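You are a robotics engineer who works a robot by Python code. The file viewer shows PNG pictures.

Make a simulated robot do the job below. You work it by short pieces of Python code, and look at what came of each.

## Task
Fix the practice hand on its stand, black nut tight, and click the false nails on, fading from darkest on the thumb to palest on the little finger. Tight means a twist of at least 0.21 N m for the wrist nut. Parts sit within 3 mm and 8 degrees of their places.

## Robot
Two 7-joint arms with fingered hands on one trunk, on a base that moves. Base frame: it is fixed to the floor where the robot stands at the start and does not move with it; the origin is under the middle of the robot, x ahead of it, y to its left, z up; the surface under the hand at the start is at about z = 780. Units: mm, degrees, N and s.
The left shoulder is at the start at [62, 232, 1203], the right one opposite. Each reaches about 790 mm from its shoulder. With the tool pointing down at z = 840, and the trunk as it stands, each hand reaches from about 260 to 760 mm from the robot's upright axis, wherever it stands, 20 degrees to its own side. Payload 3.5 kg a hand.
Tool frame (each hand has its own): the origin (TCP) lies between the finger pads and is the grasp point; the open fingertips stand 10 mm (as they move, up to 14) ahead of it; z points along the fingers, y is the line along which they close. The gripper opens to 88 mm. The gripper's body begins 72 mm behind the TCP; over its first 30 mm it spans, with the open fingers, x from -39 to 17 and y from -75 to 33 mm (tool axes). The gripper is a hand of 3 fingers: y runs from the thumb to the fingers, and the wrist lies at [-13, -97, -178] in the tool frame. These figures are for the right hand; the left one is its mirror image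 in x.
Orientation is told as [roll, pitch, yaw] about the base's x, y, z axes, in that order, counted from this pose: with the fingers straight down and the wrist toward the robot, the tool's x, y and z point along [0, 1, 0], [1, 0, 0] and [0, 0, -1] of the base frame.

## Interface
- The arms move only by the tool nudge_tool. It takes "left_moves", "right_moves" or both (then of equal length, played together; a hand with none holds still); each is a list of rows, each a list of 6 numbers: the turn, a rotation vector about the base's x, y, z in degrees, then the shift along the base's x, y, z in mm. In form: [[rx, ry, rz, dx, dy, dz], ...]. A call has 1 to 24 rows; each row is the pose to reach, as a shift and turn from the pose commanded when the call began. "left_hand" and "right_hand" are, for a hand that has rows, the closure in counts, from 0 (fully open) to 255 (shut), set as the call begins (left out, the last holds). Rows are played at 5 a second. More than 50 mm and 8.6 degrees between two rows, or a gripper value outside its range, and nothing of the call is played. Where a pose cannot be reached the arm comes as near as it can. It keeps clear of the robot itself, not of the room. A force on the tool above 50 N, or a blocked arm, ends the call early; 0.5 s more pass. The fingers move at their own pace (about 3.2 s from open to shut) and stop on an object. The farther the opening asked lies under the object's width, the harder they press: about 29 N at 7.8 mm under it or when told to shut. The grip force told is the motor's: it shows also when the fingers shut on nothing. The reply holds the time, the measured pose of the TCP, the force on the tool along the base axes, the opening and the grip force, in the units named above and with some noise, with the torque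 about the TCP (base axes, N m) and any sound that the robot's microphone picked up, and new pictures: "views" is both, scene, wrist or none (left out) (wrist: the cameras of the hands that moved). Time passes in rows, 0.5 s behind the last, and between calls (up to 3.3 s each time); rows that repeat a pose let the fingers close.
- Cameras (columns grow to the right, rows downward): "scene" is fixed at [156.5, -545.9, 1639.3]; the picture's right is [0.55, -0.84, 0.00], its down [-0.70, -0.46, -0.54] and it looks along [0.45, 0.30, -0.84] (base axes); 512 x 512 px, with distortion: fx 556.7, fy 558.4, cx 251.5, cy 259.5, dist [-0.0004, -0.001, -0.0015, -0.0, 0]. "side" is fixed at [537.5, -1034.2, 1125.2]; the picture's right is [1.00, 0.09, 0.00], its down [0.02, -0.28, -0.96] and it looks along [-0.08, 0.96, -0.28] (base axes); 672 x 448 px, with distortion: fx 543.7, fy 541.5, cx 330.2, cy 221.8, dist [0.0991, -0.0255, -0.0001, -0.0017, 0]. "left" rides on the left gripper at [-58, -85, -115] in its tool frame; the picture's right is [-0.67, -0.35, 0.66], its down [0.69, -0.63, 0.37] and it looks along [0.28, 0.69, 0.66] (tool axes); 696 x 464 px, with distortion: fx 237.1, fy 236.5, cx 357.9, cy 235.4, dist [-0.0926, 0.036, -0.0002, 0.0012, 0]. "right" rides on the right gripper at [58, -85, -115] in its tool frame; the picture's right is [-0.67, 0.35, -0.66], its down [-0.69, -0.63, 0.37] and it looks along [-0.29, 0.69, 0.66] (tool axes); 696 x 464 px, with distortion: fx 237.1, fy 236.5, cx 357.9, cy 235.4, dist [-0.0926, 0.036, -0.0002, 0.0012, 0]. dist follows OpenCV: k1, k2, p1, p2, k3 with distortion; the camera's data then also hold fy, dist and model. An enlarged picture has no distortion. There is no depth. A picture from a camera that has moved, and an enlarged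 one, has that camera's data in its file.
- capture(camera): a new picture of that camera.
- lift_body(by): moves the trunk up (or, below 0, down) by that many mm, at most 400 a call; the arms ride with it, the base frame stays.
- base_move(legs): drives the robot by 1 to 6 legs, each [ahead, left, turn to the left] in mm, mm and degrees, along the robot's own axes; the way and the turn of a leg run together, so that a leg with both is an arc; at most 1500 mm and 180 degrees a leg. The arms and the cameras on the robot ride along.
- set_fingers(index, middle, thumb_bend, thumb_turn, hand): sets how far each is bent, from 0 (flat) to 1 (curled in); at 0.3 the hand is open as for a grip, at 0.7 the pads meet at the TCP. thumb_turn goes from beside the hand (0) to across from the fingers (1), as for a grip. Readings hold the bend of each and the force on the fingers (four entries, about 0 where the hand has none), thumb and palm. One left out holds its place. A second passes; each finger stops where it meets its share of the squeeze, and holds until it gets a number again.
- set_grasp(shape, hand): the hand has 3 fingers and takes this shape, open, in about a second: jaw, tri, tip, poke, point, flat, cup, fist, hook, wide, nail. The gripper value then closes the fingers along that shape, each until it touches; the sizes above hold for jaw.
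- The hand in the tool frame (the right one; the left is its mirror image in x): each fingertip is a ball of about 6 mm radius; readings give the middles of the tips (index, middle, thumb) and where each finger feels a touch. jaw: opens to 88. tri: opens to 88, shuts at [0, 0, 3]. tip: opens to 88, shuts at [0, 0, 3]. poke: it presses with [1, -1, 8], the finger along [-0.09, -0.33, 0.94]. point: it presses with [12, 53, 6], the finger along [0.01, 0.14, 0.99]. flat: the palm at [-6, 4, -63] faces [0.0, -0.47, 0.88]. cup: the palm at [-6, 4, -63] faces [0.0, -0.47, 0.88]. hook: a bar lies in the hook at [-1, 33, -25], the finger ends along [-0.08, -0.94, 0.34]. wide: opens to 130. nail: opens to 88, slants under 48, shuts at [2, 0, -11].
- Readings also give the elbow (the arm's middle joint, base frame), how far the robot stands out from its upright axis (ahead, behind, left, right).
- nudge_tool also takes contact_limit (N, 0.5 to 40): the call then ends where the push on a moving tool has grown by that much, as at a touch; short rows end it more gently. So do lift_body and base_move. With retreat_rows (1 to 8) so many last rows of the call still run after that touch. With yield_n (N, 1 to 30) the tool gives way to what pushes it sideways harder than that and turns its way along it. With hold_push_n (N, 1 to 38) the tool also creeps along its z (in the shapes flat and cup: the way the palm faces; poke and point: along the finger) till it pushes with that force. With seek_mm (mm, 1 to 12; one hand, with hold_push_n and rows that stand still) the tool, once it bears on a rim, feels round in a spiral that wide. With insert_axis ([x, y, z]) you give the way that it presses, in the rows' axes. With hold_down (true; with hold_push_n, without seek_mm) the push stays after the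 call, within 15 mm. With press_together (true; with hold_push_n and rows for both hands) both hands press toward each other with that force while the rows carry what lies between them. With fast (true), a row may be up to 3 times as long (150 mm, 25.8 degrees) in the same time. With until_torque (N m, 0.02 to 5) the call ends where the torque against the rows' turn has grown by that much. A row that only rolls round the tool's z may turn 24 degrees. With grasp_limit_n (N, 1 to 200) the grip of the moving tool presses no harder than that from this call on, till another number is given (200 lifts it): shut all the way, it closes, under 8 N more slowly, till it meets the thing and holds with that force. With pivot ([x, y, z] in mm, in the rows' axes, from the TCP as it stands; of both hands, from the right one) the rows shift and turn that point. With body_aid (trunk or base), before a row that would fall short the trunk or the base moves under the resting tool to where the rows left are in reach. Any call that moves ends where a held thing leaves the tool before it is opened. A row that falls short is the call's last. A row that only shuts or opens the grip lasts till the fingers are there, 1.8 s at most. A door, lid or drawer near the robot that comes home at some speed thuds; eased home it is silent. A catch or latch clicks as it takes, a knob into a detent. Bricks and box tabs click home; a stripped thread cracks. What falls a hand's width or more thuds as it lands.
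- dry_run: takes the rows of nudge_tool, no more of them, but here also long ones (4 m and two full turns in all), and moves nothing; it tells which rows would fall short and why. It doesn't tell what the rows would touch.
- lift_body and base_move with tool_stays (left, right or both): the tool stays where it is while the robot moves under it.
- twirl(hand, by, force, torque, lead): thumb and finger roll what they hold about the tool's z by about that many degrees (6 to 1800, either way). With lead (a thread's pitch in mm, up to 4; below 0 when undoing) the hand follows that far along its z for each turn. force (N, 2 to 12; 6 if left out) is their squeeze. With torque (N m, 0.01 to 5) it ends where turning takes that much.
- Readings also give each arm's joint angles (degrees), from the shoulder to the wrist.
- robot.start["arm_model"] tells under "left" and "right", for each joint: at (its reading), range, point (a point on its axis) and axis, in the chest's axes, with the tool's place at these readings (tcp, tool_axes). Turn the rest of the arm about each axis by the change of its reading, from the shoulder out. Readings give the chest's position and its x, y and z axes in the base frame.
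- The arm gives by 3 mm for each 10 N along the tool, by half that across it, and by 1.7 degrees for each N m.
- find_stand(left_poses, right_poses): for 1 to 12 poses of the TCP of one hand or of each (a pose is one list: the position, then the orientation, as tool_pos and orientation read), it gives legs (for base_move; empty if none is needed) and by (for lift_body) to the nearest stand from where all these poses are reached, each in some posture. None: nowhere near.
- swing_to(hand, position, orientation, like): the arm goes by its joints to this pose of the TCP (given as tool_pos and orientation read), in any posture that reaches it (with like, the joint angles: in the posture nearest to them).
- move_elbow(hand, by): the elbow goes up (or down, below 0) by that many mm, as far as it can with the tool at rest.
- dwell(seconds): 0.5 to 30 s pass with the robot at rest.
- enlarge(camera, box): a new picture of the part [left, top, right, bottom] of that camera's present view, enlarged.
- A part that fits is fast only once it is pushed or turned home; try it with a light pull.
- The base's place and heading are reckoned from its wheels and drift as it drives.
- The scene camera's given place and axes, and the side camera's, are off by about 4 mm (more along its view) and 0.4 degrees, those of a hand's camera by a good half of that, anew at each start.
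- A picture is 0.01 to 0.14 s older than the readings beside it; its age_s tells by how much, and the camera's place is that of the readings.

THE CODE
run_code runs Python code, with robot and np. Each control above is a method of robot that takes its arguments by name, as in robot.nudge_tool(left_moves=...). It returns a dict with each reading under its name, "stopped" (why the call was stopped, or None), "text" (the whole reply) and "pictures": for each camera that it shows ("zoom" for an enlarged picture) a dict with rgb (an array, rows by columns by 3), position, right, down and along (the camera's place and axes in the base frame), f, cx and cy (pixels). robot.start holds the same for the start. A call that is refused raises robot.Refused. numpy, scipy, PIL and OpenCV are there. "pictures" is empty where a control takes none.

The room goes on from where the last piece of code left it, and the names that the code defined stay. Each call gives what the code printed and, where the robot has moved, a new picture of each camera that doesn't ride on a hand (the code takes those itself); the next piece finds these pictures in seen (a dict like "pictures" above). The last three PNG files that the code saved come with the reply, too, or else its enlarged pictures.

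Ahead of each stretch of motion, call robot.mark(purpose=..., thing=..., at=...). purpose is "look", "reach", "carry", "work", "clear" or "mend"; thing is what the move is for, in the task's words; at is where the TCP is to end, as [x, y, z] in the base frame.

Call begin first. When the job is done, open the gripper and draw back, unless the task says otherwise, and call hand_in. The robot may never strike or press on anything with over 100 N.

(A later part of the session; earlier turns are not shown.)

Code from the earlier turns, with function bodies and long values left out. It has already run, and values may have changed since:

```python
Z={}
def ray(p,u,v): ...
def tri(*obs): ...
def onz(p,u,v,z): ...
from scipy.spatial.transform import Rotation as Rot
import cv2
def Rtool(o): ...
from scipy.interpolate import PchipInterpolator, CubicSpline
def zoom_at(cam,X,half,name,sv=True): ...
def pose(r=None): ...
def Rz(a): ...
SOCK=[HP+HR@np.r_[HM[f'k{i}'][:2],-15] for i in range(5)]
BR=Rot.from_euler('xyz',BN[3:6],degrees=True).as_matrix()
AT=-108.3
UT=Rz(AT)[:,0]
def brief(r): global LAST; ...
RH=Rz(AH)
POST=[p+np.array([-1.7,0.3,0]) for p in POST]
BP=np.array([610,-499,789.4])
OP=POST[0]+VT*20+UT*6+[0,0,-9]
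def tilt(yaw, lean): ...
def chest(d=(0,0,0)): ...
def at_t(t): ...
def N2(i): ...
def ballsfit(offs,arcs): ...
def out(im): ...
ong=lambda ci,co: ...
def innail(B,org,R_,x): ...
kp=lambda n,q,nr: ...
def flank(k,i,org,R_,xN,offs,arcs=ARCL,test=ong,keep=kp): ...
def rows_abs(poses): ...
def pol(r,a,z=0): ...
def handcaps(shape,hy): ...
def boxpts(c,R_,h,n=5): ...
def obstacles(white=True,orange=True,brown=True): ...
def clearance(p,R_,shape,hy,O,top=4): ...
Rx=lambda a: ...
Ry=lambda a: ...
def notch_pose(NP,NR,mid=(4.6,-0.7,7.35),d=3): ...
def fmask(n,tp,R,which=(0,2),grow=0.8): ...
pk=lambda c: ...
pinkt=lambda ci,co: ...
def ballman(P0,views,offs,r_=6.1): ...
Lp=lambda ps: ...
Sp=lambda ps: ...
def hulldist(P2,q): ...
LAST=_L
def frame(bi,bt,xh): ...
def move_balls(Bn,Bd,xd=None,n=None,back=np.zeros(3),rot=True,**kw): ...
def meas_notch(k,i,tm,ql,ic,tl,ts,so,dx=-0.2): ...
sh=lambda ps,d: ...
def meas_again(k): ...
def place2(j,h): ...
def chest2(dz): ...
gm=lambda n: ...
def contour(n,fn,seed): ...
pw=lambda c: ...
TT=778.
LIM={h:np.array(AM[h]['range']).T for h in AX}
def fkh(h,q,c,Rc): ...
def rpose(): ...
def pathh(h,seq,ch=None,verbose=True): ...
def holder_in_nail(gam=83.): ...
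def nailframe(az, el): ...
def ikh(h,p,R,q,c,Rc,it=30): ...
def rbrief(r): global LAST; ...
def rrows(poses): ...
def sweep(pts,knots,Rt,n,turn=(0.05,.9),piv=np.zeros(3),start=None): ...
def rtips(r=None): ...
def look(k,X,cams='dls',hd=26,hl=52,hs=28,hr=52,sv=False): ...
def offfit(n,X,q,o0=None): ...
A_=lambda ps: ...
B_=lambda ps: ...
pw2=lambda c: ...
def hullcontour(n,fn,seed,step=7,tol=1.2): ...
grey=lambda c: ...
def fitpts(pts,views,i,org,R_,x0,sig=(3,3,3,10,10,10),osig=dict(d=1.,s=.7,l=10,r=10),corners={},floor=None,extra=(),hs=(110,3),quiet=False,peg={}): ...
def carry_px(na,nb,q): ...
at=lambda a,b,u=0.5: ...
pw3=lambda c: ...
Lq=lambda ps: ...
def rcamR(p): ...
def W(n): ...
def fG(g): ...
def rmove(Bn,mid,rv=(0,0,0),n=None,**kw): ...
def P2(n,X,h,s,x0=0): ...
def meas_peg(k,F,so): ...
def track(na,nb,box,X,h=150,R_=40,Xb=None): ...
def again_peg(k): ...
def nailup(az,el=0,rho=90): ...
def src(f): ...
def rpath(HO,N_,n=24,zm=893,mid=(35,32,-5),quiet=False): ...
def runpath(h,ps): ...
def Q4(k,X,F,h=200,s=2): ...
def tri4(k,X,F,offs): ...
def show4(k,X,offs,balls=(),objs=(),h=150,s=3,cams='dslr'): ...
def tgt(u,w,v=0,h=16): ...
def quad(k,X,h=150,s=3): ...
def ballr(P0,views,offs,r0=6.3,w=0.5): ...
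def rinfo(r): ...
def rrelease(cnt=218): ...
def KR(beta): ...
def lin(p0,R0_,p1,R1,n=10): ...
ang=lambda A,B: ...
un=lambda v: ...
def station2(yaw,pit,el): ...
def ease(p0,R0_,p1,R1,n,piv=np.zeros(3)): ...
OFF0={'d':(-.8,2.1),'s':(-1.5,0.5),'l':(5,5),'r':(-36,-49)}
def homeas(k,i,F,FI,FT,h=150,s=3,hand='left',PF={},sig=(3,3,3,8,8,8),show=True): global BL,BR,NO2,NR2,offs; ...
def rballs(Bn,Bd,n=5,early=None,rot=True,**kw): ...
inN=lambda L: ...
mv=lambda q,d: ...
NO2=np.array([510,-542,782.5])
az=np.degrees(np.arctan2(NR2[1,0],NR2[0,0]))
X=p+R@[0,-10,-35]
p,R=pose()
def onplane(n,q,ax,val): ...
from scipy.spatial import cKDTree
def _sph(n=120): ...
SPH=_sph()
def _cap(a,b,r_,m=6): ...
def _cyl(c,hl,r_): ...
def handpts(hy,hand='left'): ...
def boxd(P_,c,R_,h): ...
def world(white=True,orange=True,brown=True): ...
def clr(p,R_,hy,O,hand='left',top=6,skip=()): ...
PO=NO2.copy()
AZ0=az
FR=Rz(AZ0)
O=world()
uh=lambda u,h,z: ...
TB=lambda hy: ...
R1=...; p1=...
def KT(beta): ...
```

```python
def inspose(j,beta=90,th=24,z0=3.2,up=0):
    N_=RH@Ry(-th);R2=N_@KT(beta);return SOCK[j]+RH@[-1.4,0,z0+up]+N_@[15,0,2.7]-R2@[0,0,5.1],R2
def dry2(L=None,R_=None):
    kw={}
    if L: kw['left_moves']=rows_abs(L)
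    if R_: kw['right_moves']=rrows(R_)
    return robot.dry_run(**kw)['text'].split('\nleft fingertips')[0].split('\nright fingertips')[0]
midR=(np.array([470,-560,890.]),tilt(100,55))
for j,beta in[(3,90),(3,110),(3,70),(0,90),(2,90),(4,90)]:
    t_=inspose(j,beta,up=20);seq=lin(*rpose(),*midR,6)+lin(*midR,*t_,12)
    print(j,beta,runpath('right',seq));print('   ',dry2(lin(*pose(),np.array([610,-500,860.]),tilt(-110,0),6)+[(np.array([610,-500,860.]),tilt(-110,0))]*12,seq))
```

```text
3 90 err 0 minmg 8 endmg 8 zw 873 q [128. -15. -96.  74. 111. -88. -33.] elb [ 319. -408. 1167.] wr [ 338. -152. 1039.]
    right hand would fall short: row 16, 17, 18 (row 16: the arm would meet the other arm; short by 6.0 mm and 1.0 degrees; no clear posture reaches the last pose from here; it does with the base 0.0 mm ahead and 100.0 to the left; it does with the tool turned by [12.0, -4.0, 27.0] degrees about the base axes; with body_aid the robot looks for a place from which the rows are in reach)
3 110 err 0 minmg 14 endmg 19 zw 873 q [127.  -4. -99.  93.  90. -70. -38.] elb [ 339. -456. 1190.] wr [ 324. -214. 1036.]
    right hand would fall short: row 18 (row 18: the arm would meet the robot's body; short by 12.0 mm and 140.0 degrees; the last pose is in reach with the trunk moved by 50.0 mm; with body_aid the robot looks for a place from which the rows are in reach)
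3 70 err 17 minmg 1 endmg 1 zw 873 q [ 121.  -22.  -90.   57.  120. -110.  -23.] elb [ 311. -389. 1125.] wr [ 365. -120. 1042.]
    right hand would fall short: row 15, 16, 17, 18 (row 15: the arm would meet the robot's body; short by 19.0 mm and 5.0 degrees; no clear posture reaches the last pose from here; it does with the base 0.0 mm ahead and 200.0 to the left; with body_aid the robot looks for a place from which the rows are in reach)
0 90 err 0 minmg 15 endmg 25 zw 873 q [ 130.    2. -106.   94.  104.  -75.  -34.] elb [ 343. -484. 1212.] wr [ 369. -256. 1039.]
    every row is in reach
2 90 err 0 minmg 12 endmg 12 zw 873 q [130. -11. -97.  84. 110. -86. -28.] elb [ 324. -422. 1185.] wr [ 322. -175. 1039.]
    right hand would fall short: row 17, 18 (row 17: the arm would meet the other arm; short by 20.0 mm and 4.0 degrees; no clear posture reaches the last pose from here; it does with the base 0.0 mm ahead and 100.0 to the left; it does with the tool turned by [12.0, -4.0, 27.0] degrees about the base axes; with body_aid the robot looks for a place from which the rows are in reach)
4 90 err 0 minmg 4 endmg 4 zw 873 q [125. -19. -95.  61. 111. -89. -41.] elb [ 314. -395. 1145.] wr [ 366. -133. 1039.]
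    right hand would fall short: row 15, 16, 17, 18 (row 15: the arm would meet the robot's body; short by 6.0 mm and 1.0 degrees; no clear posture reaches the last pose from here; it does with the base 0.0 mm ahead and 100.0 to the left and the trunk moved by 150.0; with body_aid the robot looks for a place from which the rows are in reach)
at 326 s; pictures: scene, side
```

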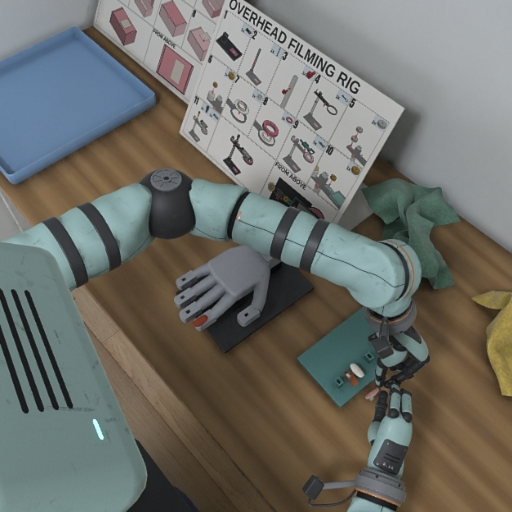

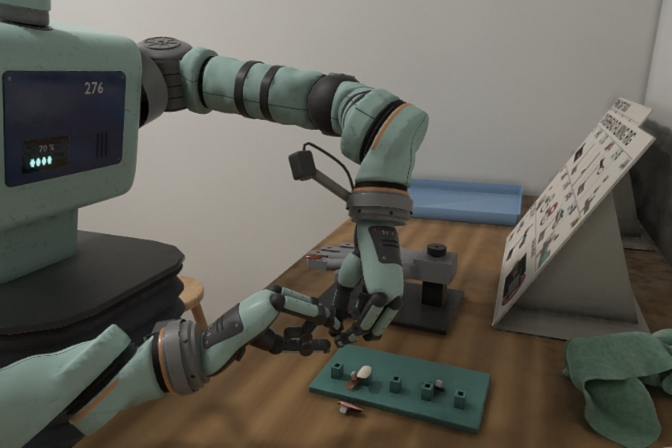

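```python
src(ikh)
B0=np.array([36.9,-320.5,0]);c0,Rc0=chest()
def chest_at(ahead,left,turn): return B0+Rz(-15.2)@[ahead,left,0]+Rz(turn)@(c0-B0),Rz(turn)@Rc0
def run2(h,keyp,ch,mvb):
    q=np.array(LAST[h+'_joint angles']);p0,R0_=np.array(LAST[h+'_tool_pos']),Rtool(LAST[h+'_orientation']);p0=B0+Rz(-15.2)@[mvb[0],mvb[1],0]+Rz(mvb[2])@(p0-B0);R0_=Rz(mvb[2])@R0_;o=[]
    for nm,p1,R1 in keyp:
        E=0
        for p_,R_ in lin(p0,R0_,p1,R1,8): q,e,P_=ikh(h,p_,R_,q,*ch);E=max(E,e)
        p0,R0_=p1,R1;o.append(f'{nm}: e{E:.0f} m{min((q-LIM[h][0]).min(),(LIM[h][1]-q).min()):.0f} elb{q[3]:.0f} q6 {q[5]:.0f}')
    return ' | '.join(o)
Hh=np.array([505,-550,845.])
KL=[('ho',Hh+[5,0,20],tilt(-65,25)),('ring',*inspose(3,75)),('hoB',np.array([520,-450,870.]),Rtool([0,-20,-160])),('thumb',*inspose(0,90)),('hoO',np.array([520,-450,870.]),Rtool([0,-20,-160])),('mid',*inspose(2,75)),('white',POST[1]+[0,0,7],tilt(-18,0)),('little',SOCK[4]+[0,0,10],tilt(-108,0))]
KRr=[('pink',PO+[0,0,8],tilt(72,0)),('ho',Hh,tilt(72,65)),('brown',BP+[0,0,8],Rtool([0,25,53])),('orange',OP+[0,20,8],Rtool([0,-25,-10]))]
for mvb in[(0,0,0),(-30,0,15),(-40,0,25),(-40,-40,20),(-60,0,20),(-60,-40,30),(-80,0,10)]:
    ch=chest_at(*mvb);print(mvb,'\n L',run2('left',KL,ch,mvb),'\n R',run2('right',KRr,ch,mvb))
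for a,b in[((184,262),(176,485)),((168,246),(20,215))]:
    print(onz(seen['side'],*a,780),onz(seen['side'],*a,850),onz(seen['scene'],*b,780),onz(seen['scene'],*b,850))
print(robot.start.get('stands out'),robot.start.get('text','')[-700:])
```

```text
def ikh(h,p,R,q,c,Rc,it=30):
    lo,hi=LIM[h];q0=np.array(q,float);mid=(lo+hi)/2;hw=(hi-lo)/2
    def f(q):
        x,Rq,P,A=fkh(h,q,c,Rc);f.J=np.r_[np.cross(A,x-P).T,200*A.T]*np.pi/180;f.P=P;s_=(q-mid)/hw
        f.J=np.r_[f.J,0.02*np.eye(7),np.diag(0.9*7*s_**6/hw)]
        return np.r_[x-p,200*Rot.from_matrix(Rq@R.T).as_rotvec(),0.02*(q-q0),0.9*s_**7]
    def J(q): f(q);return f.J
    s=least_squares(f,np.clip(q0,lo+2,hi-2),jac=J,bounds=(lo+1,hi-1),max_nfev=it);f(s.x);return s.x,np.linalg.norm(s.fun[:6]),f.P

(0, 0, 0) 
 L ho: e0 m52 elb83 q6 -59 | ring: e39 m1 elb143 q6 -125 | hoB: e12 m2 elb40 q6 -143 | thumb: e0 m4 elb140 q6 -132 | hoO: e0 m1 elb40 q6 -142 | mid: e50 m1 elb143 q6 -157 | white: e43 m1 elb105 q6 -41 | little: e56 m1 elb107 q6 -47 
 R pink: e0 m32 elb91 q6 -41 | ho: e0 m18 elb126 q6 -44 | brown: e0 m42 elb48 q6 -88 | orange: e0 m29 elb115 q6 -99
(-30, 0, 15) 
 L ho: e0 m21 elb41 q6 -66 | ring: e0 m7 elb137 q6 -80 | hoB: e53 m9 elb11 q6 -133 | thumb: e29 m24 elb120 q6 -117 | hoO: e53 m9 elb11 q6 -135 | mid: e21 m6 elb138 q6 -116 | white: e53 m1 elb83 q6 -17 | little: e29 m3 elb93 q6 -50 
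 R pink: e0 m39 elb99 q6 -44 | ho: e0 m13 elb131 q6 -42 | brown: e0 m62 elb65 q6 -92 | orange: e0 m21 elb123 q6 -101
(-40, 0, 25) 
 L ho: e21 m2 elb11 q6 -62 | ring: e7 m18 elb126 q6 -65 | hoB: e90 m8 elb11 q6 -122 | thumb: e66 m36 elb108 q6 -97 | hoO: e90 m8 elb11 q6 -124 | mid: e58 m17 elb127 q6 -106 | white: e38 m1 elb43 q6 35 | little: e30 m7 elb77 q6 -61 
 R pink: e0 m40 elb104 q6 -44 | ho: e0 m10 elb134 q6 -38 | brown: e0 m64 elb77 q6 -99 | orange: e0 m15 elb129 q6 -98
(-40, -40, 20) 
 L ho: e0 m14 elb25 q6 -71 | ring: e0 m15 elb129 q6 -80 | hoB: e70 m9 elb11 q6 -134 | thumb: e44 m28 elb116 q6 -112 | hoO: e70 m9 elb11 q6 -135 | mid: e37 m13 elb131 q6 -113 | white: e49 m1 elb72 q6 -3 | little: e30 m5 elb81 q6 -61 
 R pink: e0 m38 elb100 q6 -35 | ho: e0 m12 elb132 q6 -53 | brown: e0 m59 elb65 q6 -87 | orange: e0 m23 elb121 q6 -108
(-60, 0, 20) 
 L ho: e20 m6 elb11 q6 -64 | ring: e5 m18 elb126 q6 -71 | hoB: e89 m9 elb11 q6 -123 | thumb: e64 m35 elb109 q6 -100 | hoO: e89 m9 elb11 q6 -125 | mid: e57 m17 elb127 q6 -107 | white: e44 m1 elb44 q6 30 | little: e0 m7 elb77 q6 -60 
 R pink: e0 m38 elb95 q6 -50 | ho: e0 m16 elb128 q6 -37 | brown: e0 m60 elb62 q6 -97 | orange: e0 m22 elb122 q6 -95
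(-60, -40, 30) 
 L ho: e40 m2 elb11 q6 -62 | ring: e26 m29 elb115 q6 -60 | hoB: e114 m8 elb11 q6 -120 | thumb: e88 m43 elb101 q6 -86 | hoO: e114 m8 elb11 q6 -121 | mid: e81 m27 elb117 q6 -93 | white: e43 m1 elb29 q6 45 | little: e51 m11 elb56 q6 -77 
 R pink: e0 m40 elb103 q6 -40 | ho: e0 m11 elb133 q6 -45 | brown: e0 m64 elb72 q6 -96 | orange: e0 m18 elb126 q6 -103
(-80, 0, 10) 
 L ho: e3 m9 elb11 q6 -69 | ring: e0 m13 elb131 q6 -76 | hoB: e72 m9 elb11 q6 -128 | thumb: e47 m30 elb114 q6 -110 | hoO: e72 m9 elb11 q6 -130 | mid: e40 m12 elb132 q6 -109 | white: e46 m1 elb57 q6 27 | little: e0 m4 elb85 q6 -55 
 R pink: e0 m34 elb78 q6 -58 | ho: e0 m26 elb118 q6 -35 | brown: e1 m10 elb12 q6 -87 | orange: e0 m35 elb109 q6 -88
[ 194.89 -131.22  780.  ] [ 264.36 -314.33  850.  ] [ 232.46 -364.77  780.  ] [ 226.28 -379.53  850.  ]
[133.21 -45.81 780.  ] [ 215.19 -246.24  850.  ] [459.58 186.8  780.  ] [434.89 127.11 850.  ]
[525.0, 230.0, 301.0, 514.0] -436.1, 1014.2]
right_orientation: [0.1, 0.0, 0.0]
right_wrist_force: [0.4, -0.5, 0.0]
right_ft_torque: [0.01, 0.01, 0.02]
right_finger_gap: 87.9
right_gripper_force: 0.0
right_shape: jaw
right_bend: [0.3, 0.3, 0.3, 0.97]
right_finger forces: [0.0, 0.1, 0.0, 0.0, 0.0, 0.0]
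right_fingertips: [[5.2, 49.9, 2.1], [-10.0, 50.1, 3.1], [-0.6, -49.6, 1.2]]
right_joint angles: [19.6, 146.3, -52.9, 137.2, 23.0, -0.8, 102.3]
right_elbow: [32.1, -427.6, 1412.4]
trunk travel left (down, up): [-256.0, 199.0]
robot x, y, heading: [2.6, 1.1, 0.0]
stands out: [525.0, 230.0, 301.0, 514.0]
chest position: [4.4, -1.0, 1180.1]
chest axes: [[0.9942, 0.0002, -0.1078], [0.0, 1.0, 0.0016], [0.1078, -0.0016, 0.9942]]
at 326 s; pictures: none, as the robot has not moved
```

```python
RP=Rtool([0,-2,72]);hy=12.65
for h,z in[(9.3,12),(9.3,9.5),(8.5,8.5),(6,7.6)]: print(h,z,clr(uh(2.5,h,z)-RP@[0,hy,5.5],RP,hy,O,'right',4))
pS=uh(2.5,8.5,21)-RP@[0,hy,4]
robot.mark(purpose='mend',thing='pink false nail',at=pS.round(1).tolist())
r=robot.lift_body(by=100);brief(r);rbrief(r);print(r['chest position'],r['chest axes'])
HH=np.array([448,-478,838.]);RLh=tilt(-66,25)
pl=sweep([HH+[25,20,115],HH+[30,25,95]],[0,.7,1],RLh,20,turn=(0,.8));p0,_=rpose()
pr=sweep([p0+[-12,-18,-18],pS+[-5,-15,70],pS],[0,.15,.7,1],RP,20,turn=(0.05,.88))
print(runpath('left',pl));print(runpath('right',pr));print(dry2(pl,pr))
def hh(pl,pr,hl=8,hr=12): 
    A=np.concatenate(list(handpts(hl).values()))[::3];B=np.concatenate(list(handpts(hr,'right').values()))[::3]
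    return [round(float(cKDTree(a+A@Ra.T).query(b+B@Rb.T)[0].min())) for (a,Ra),(b,Rb) in zip(pl,pr)]
print(hh([pose()]+pl,[rpose()]+pr),ang(RP,rpose()[1]))
print(runpath('left',pl+lin(*pl[-1],*inspose(3,80),16)),dry2([pl[-1]]+lin(*pl[-1],*inspose(3,80,up=5),10),[pr[-1]]*11))
```

```text
9.3 12 [(2.2, 'inail', 'tray'), (3.3, 'i0', 'tray'), (3.9, 'tnail', 'table'), (4.5, 'i0', 'orange')]
9.3 9.5 [(1.4, 'tnail', 'table'), (1.7, 'inail', 'tray'), (2.3, 'i0', 'tray'), (3.1, 'i1', 'orange')]
8.5 8.5 [(0.4, 'tnail', 'table'), (2.1, 't0', 'table'), (2.4, 'inail', 'table'), (2.5, 'i0', 'tray')]
6 7.6 [(-0.5, 'tnail', 'table'), (1.2, 't0', 'table'), (1.5, 'inail', 'table'), (1.9, 'i0', 'table')]
t: 328.1 | tool_pos: [507.2, -548.6, 970.1] | orientation: [-19.1, 21.1, -54.9] | wrist_force: [3.4, 0.8, -1.6] | ft_torque: [0.02, 0.01, 0.05] | finger_gap: 0.0 | gripper_force: 3.0 | finger forces: [0.0, 0.0, 0.0, 0.1, 0.0, 0.0] | fingertips: [[-1.6, 4.0, 4.3], [7.6, -3.2, -43.6], [-0.2, -5.2, 2.0]] | touch: [[-7.8, 4.7, -10.5], -, -] | joint angles: [81.2, 13.3, -59.5, 57.2, 106.0, -86.5, 49.6]
t: 328.1 | tool_pos: [496.3, -556.9, 975.3] | orientation: [33.3, -60.5, -14.0] | wrist_force: [-1.0, -1.5, 1.0] | ft_torque: [-0.01, -0.01, -0.03] | finger_gap: 10.3 | gripper_force: 0.1 | finger forces: [0.0, 0.0, 0.0, 0.1, 0.0, 0.1] | fingertips: [[0.9, 10.8, 3.6], [-7.8, -2.9, -40.1], [-0.1, -13.1, 3.3]] | touch: [[-1.5, 11.6, 8.7], -, -] | joint angles: [20.7, 45.1, -44.6, 111.2, 95.2, 31.9, -55.0] | elbow: [57.7, -772.4, 994.9]
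[34.8, -320.7, 1206.1] [[0.9619, -0.2604, -0.0831], [0.2614, 0.9652, 0.0011], [0.0799, -0.0227, 0.9965]]
err 0 minmg 37 endmg 51 zw 1087 q [ 54.  34. -49.  93.  95. -68.  30.] elb [ 408.  -62. 1059.] wr [ 516. -327. 1087.]
err 133 minmg 1 endmg 30 zw 977 q [ 66.  37. -82.  64. 134. -50. -58.] elb [ 252. -734. 1105.] wr [ 492. -644.  977.]
left hand would fall short: row 2, 3 (row 2: the arm would meet the other arm; short by 6.0 mm and 1.0 degrees; another posture of the arm reaches the last pose; with body_aid the robot looks for a place from which the rows are in reach)
right hand would fall short: row 1, 2, 6, 7, 8, 9, 10, 11, 12, 13, 14, 15, 16, 17, 18, 19, 20 (row 1: the arm would meet the other arm; short by 4.0 mm and 35.0 degrees; another posture of the arm reaches the last pose; with body_aid the robot looks for a place from which the rows are in reach)
[3, 0, 1, 1, 2, 3, 5, 16, 29, 37, 44, 46, 47, 49, 52, 56, 61, 64, 65, 67, 68] 89.08628547659767
err 0 minmg 8 endmg 8 zw 1019 q [ 33.  71. -68. 136.  41. -72. -86.] elb [ 319.  127. 1108.] wr [ 341. -146. 1019.] every row is in reach
at 328 s; pictures: scene, side
```

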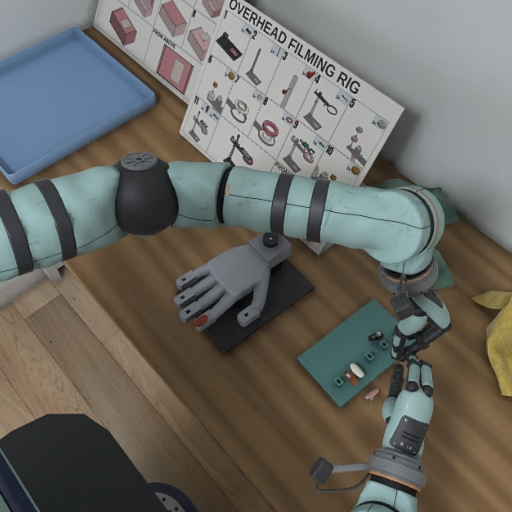

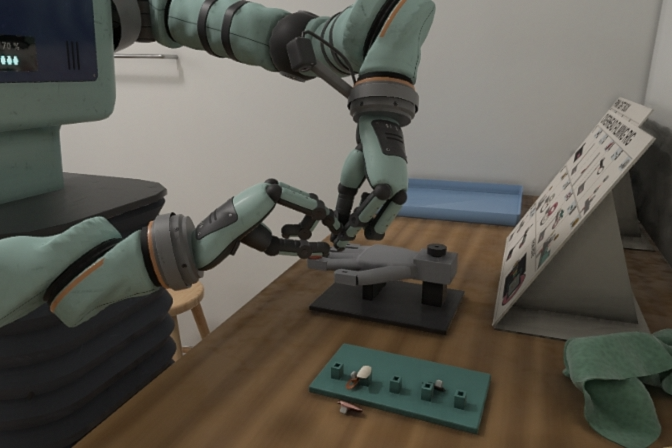

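```python
def jsweep(h,pts,knots,Rt,n,like,turn=(0.05,.9),piv=np.zeros(3)):
    c,Rc=chest();p0,R0_=pose() if h=='left' else rpose();q0=ikh(h,p0,R0_,np.array(LAST[h+'_joint angles']),c,Rc)[0]
    q1,e,_=ikh(h,pts[-1]-Rt@piv,Rt,np.array(like,float),c,Rc,100);fi=PchipInterpolator(knots,np.array([p0+R0_@piv,*pts]))
    tt=np.linspace(0,1,60);Rs=Rot.from_matrix([fkh(h,q0+(q1-q0)*t,c,Rc)[1] for t in tt]);cum=np.r_[0,np.cumsum((Rs[1:]*Rs[:-1].inv()).magnitude())];ps=[]
    for t_ in np.linspace(0,1,n+1)[1:]:
        e_=0.5*t_+0.5*(3*t_*t_-2*t_**3);f=np.interp(np.clip((e_-turn[0])/(turn[1]-turn[0]),0,1)*cum[-1],cum,tt);R_=fkh(h,q0+(q1-q0)*f,c,Rc)[1] if 0<f<1 else (R0_ if f==0 else Rt);ps.append((fi(e_)-R_@piv,R_))
    print(h,'q1',q1.round(0),'e %.1f turn %.0f maxstep %.1f'%(e,np.degrees(cum[-1]),max(ang(a[1],b[1]) for a,b in zip([(p0,R0_)]+ps,ps))));return ps
RP=Rtool([0,2,72]);pS=uh(2.5,8.5,21)-RP@[0,hy,4];p0,_=rpose();pL,_=pose()
pl=sweep([pL+[18,22,0],HH+[35,10,115],HH+[30,25,95]],[0,.15,.7,1],RLh,22,turn=(.1,.9))
for like in[(35,40,-45,75,95,-45,-30),(40,35,-50,70,110,-45,-40),(30,30,-30,70,90,-45,-20)]:
    pr=jsweep('right',[p0+[-14,-10,0],pS+[-8,-18,70],pS],[0,.1,.7,1],RP,22,like,turn=(.06,.92))
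    print(runpath('right',pr));print(dry2(pl,pr));print(hh([pose()]+pl,[rpose()]+pr,5))
```

```text
right q1 [ 52.  30. -51.  65. 106. -72. -41.] e 0.0 turn 92 maxstep 6.1
err 0 minmg 15 endmg 22 zw 961 q [  88.   31. -125.   65.  -13.   35.   75.] elb [ 302. -691. 1188.] wr [ 496. -632.  985.]
every row is in reach
[2, 8, 18, 27, 33, 35, 35, 35, 36, 38, 41, 44, 50, 53, 54, 56, 57, 58, 59, 60, 63, 65, 67]
right q1 [ 55.  32. -58.  65. 110. -67. -42.] e 0.0 turn 92 maxstep 6.1
err 0 minmg 15 endmg 22 zw 961 q [  88.   31. -125.   65.  -13.   35.   75.] elb [ 301. -691. 1187.] wr [ 496. -632.  985.]
every row is in reach
[2, 8, 18, 27, 33, 35, 35, 35, 36, 38, 42, 45, 50, 53, 54, 56, 58, 58, 59, 60, 63, 65, 67]
right q1 [ 48.  26. -42.  64. 100. -79. -39.] e 0.0 turn 93 maxstep 6.1
err 0 minmg 14 endmg 21 zw 961 q [  89.   31. -126.   65.  -12.   35.   74.] elb [ 302. -690. 1188.] wr [ 496. -632.  985.]
every row is in reach
[2, 8, 18, 27, 33, 35, 35, 35, 36, 38, 41, 44, 50, 52, 54, 55, 57, 57, 59, 60, 63, 65, 67]
at 328 s; pictures: scene, side
```

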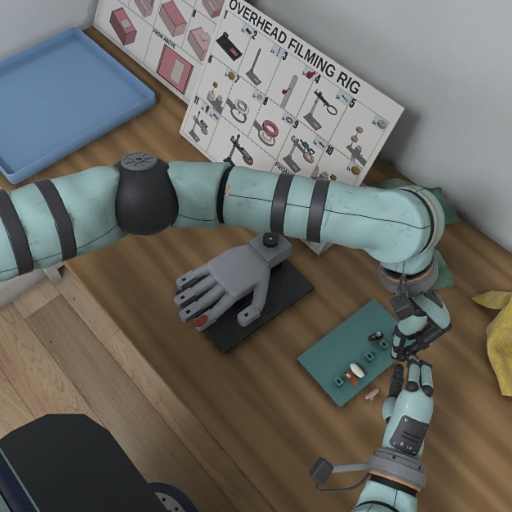

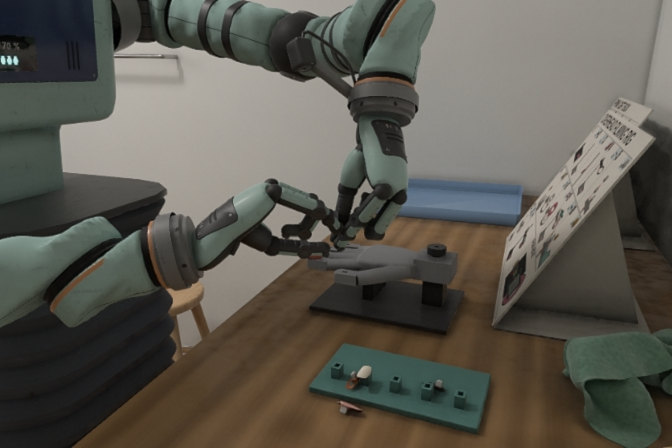

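```python
pr=jsweep('right',[p0+[-14,-10,0],pS+[-8,-18,70],pS],[0,.1,.7,1],RP,22,(40,35,-50,70,110,-45,-40),turn=(.06,.92))
robot.mark(purpose='mend',thing='pink false nail',at=pS.round(1).tolist())
r=robot.nudge_tool(left_moves=rows_abs(pl),right_moves=rrows(pr),left_hand=230,right_hand=216);brief(r);rbrief(r)
NO=PO+[0,0,8];k=112;look(k,NO,'dslr',hd=30,hs=32,hl=30,hr=52);quad(k,NO,200,2)
print(dry2(None,[(pS+[0,0,20],RP),(HH,tilt(72,65))]))
```

```text
right q1 [ 55.  32. -58.  65. 110. -67. -42.] e 0.0 turn 92 maxstep 6.1
t: 333.3 | tool_pos: [476.8, -452.1, 936.9] | orientation: [-25.0, -0.8, -65.3] | wrist_force: [0.0, 0.5, -1.2] | ft_torque: [0.0, 0.01, 0.03] | finger_gap: 10.4 | gripper_force: 0.1 | finger forces: [0.0, 0.0, 0.0, 0.1, 0.1, 0.0] | fingertips: [[-0.2, 11.0, 2.9], [6.8, -3.2, -38.8], [0.5, -10.2, 1.8]] | joint angles: [54.6, 34.7, -49.8, 94.5, 95.3, -67.4, 31.6] | right joints allow a turn about the tool's z of: [110.0, -40.0]
t: 333.3 | tool_pos: [511.8, -543.1, 803.6] | orientation: [0.0, 1.9, 71.8] | wrist_force: [-0.2, -0.1, 0.4] | ft_torque: [-0.02, 0.02, 0.03] | finger_gap: 11.9 | gripper_force: 0.2 | finger forces: [0.0, 0.0, 0.0, 0.1, 0.0, 0.0] | fingertips: [[0.5, 12.2, 3.2], [-7.8, -2.9, -40.1], [-0.1, -13.1, 3.3]] | joint angles: [57.1, 34.0, -62.5, 66.4, 112.4, -63.5, -42.1] | elbow: [234.7, -730.4, 1068.4]
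every row is in reach
at 333 s; pictures: scene, side, v214.png
```

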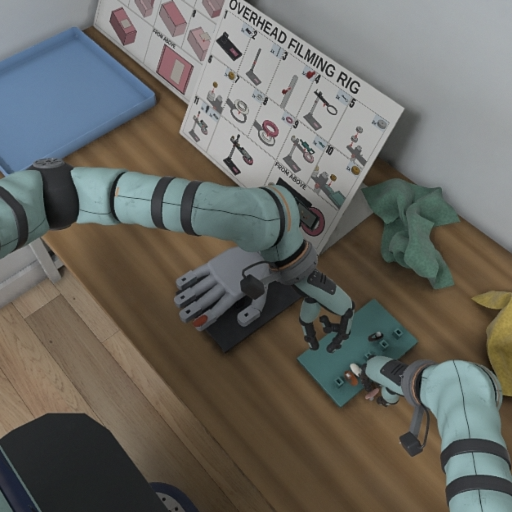

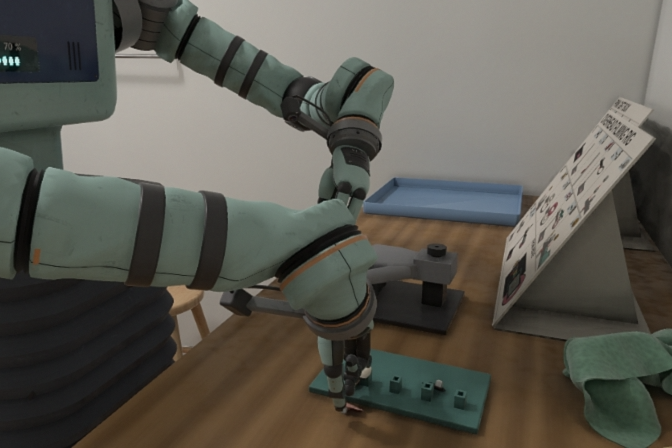

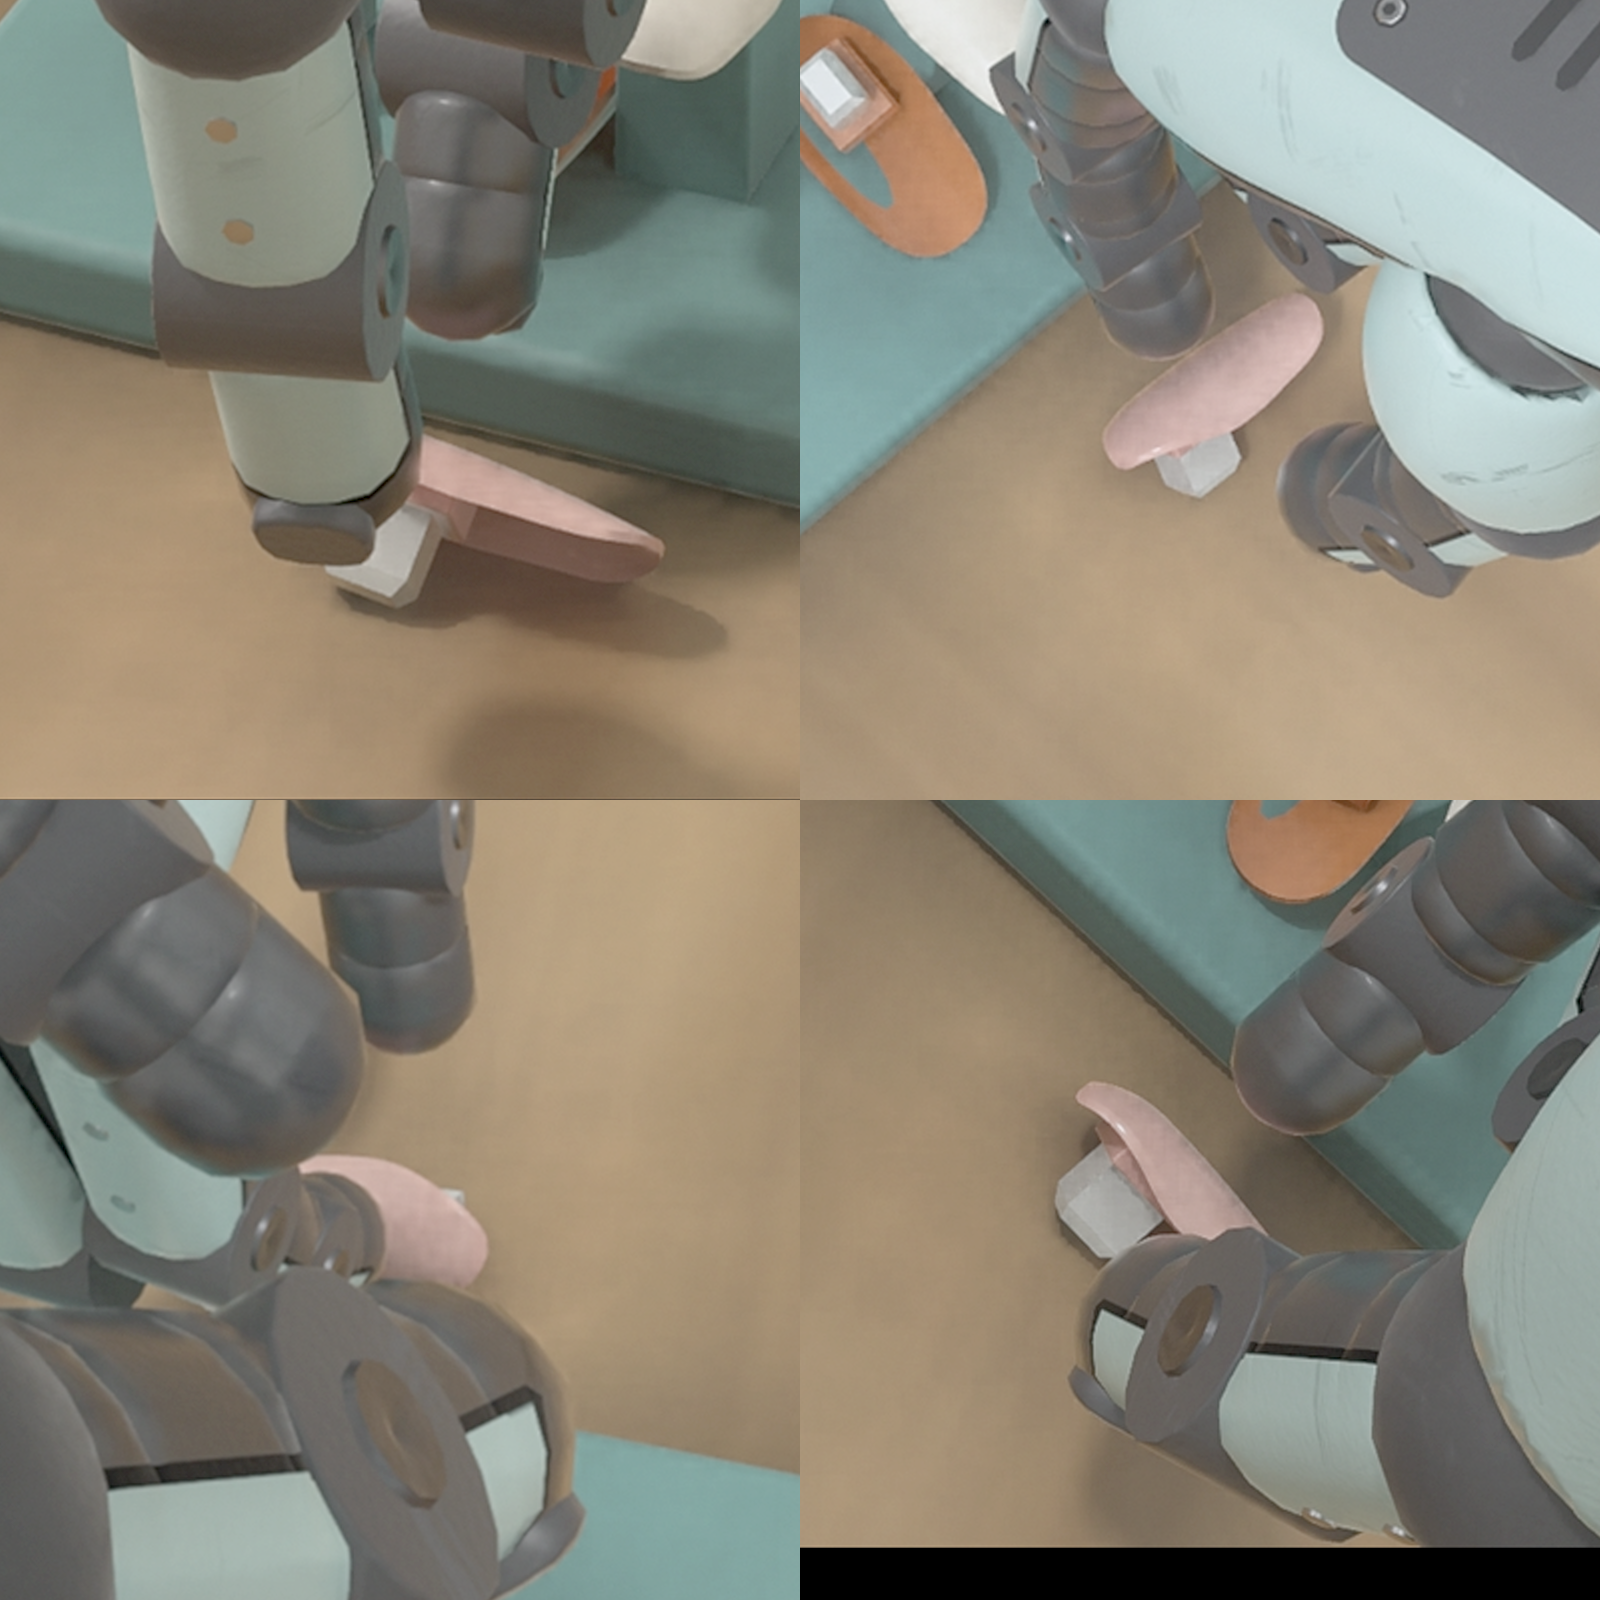

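```python
F=dict(d=[(430,437),(500,460),(580,498),(640,527),(663,547),(655,571),(620,583),(570,579),(510,560)],
s=[(1298,293),(1317,303),(1324,328),(1316,352),(1277,393),(1125,469),(1110,459),(1103,438),(1116,413),(1150,381),(1205,342),(1262,305)],
r=[(1090,1081),(1076,1095),(1120,1088),(1160,1115),(1210,1165),(1255,1218)])
PF=dict(d=[(330,578),(398,607),(418,597),(438,548)],s=[(1167,482),(1200,497),(1231,475),(1242,456)],r=[(1057,1183),(1055,1208),(1090,1247),(1110,1257)])
FI=dict(d=[(420,325),(455,340),(490,337),(535,300)],s=[(1102,325),(1125,352),(1160,360),(1195,345),(1214,310)],r=[(1240,1025),(1232,1065),(1245,1105),(1275,1132),(1315,1135),(1360,1115)])
FT=dict(d=[(240,495),(405,500),(420,460)],s=[(1310,432),(1285,457),(1277,490),(1288,525),(1315,550)],r=[(1080,1305),(1100,1272),(1135,1243),(1165,1234)])
OFF0.update(d=(-2.6,2),s=(0,1),r=(20,-20))
homeas(k,3,F,FI,FT,200,2,'right',PF,sig=(1,1,1,2,2,2))
tb=lambda B:(B-NO2)@FR+[0,0,4.4]
print(tb(BR))
```

```text
nail [ 0.19  0.15 -0.09 -0.35 -0.01 -1.47] peg tip [ 0.19  0.12 -6.09] cost 23.8 {'d112_n': [-2.2, 2.3], 's112_n': [-0.6, 0.5], 'r112_n': [-6.2, -22.6]}
(np.float64(5.93), np.float64(0.47)) (np.float64(6.47), np.float64(0.25)) 
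balls in nail [[ -0.05  -6.26  16.75]
 [  0.13 -22.92  -2.66]] 
read [[  0.41  -9.73  16.52]
 [  1.31 -26.25  -2.63]]
balls in tool [[  1.14  14.65   5.62]
 [  1.26 -10.93   5.73]]
nail in left tool [ 60.78  88.68 143.67] [ -1.39 -44.01 126.46]
nail in right tool [ 2.49  6.09 21.26] [35.09 25.72 67.33]
[[  1.37   9.07  19.75]
 [  1.19 -16.5   20.49]]
at 333 s; pictures: v215.png
```

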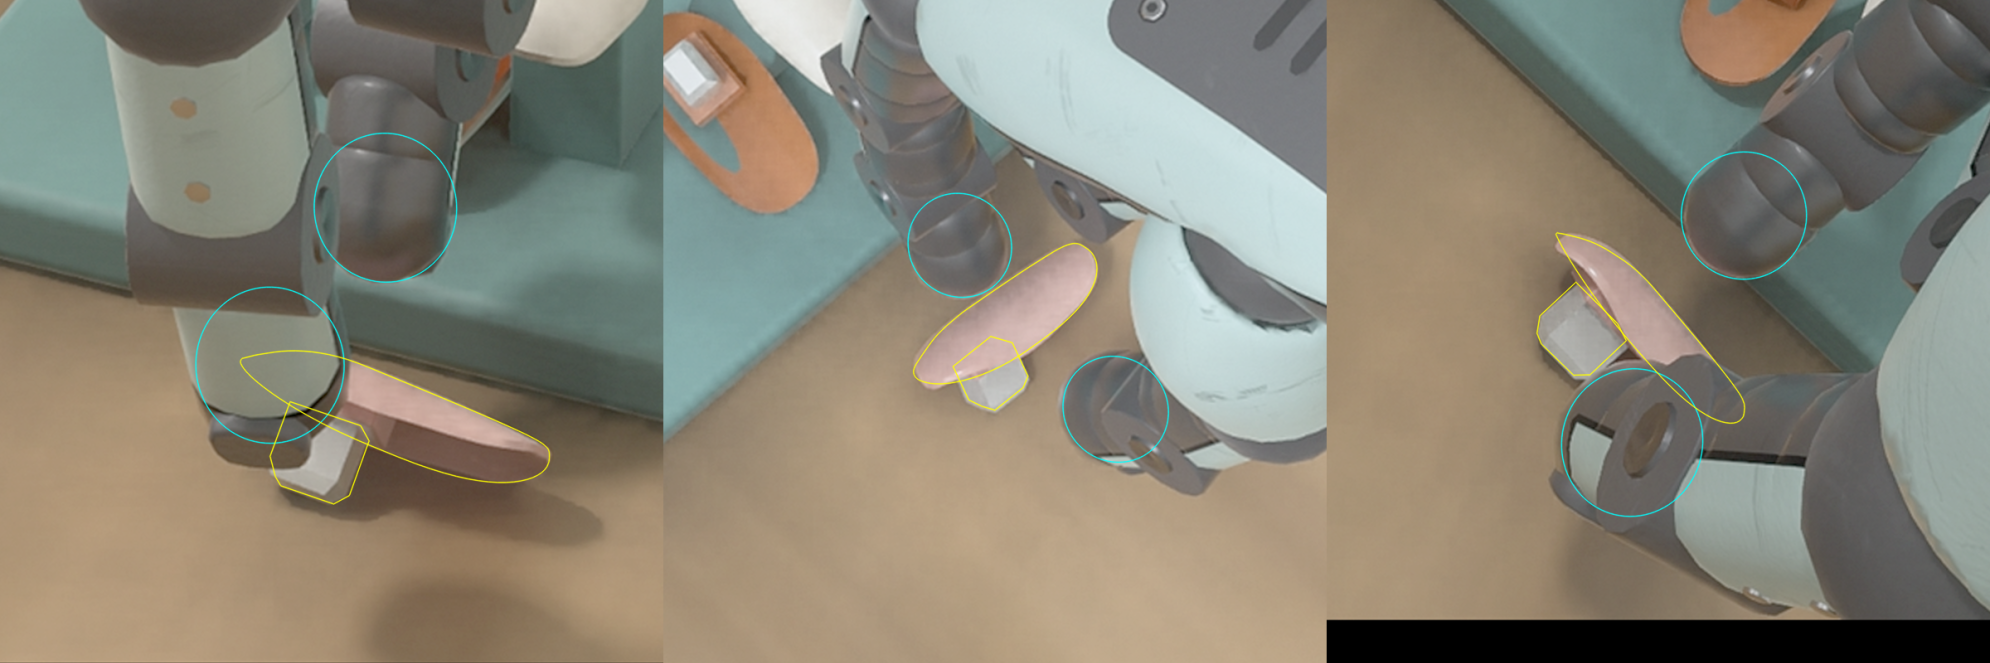

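```python
robot.mark(purpose='reach',thing='pink false nail',at=uh(-2,-2,12).round(1).tolist())
st=[(-.8,.6,-1.5),(-2,1.6,-4.5),(-2.8,2.3,-8),(-3,2.2,-10.3),(-3,1.5,-11.4)]
r=robot.nudge_tool(right_moves=[[0,0,0,*(FR@s_).round(3).tolist()] for s_ in st],right_hand=228);rbrief(r)
NO=PO+[0,0,2];k=113;look(k,NO,'dslr',hd=30,hs=32,hl=30,hr=52);quad(k,NO)
```

```text
t: 334.6 | tool_pos: [509.3, -537.7, 791.9] | orientation: [-0.1, 1.9, 71.8] | wrist_force: [0.1, 0.0, 0.5] | ft_torque: [0.02, 0.02, 0.01] | finger_gap: 10.3 | gripper_force: 0.1 | finger forces: [0.1, 0.1, 0.1, 0.0, 0.0, 0.0] | fingertips: [[0.4, 10.1, 2.2], [-6.7, -2.9, -40.0], [0.0, -11.2, 3.4]] | joint angles: [56.1, 32.9, -62.6, 65.3, 111.5, -62.5, -43.1] | elbow: [234.0, -721.0, 1060.0]
at 335 s; pictures: scene, side, v216.png
```

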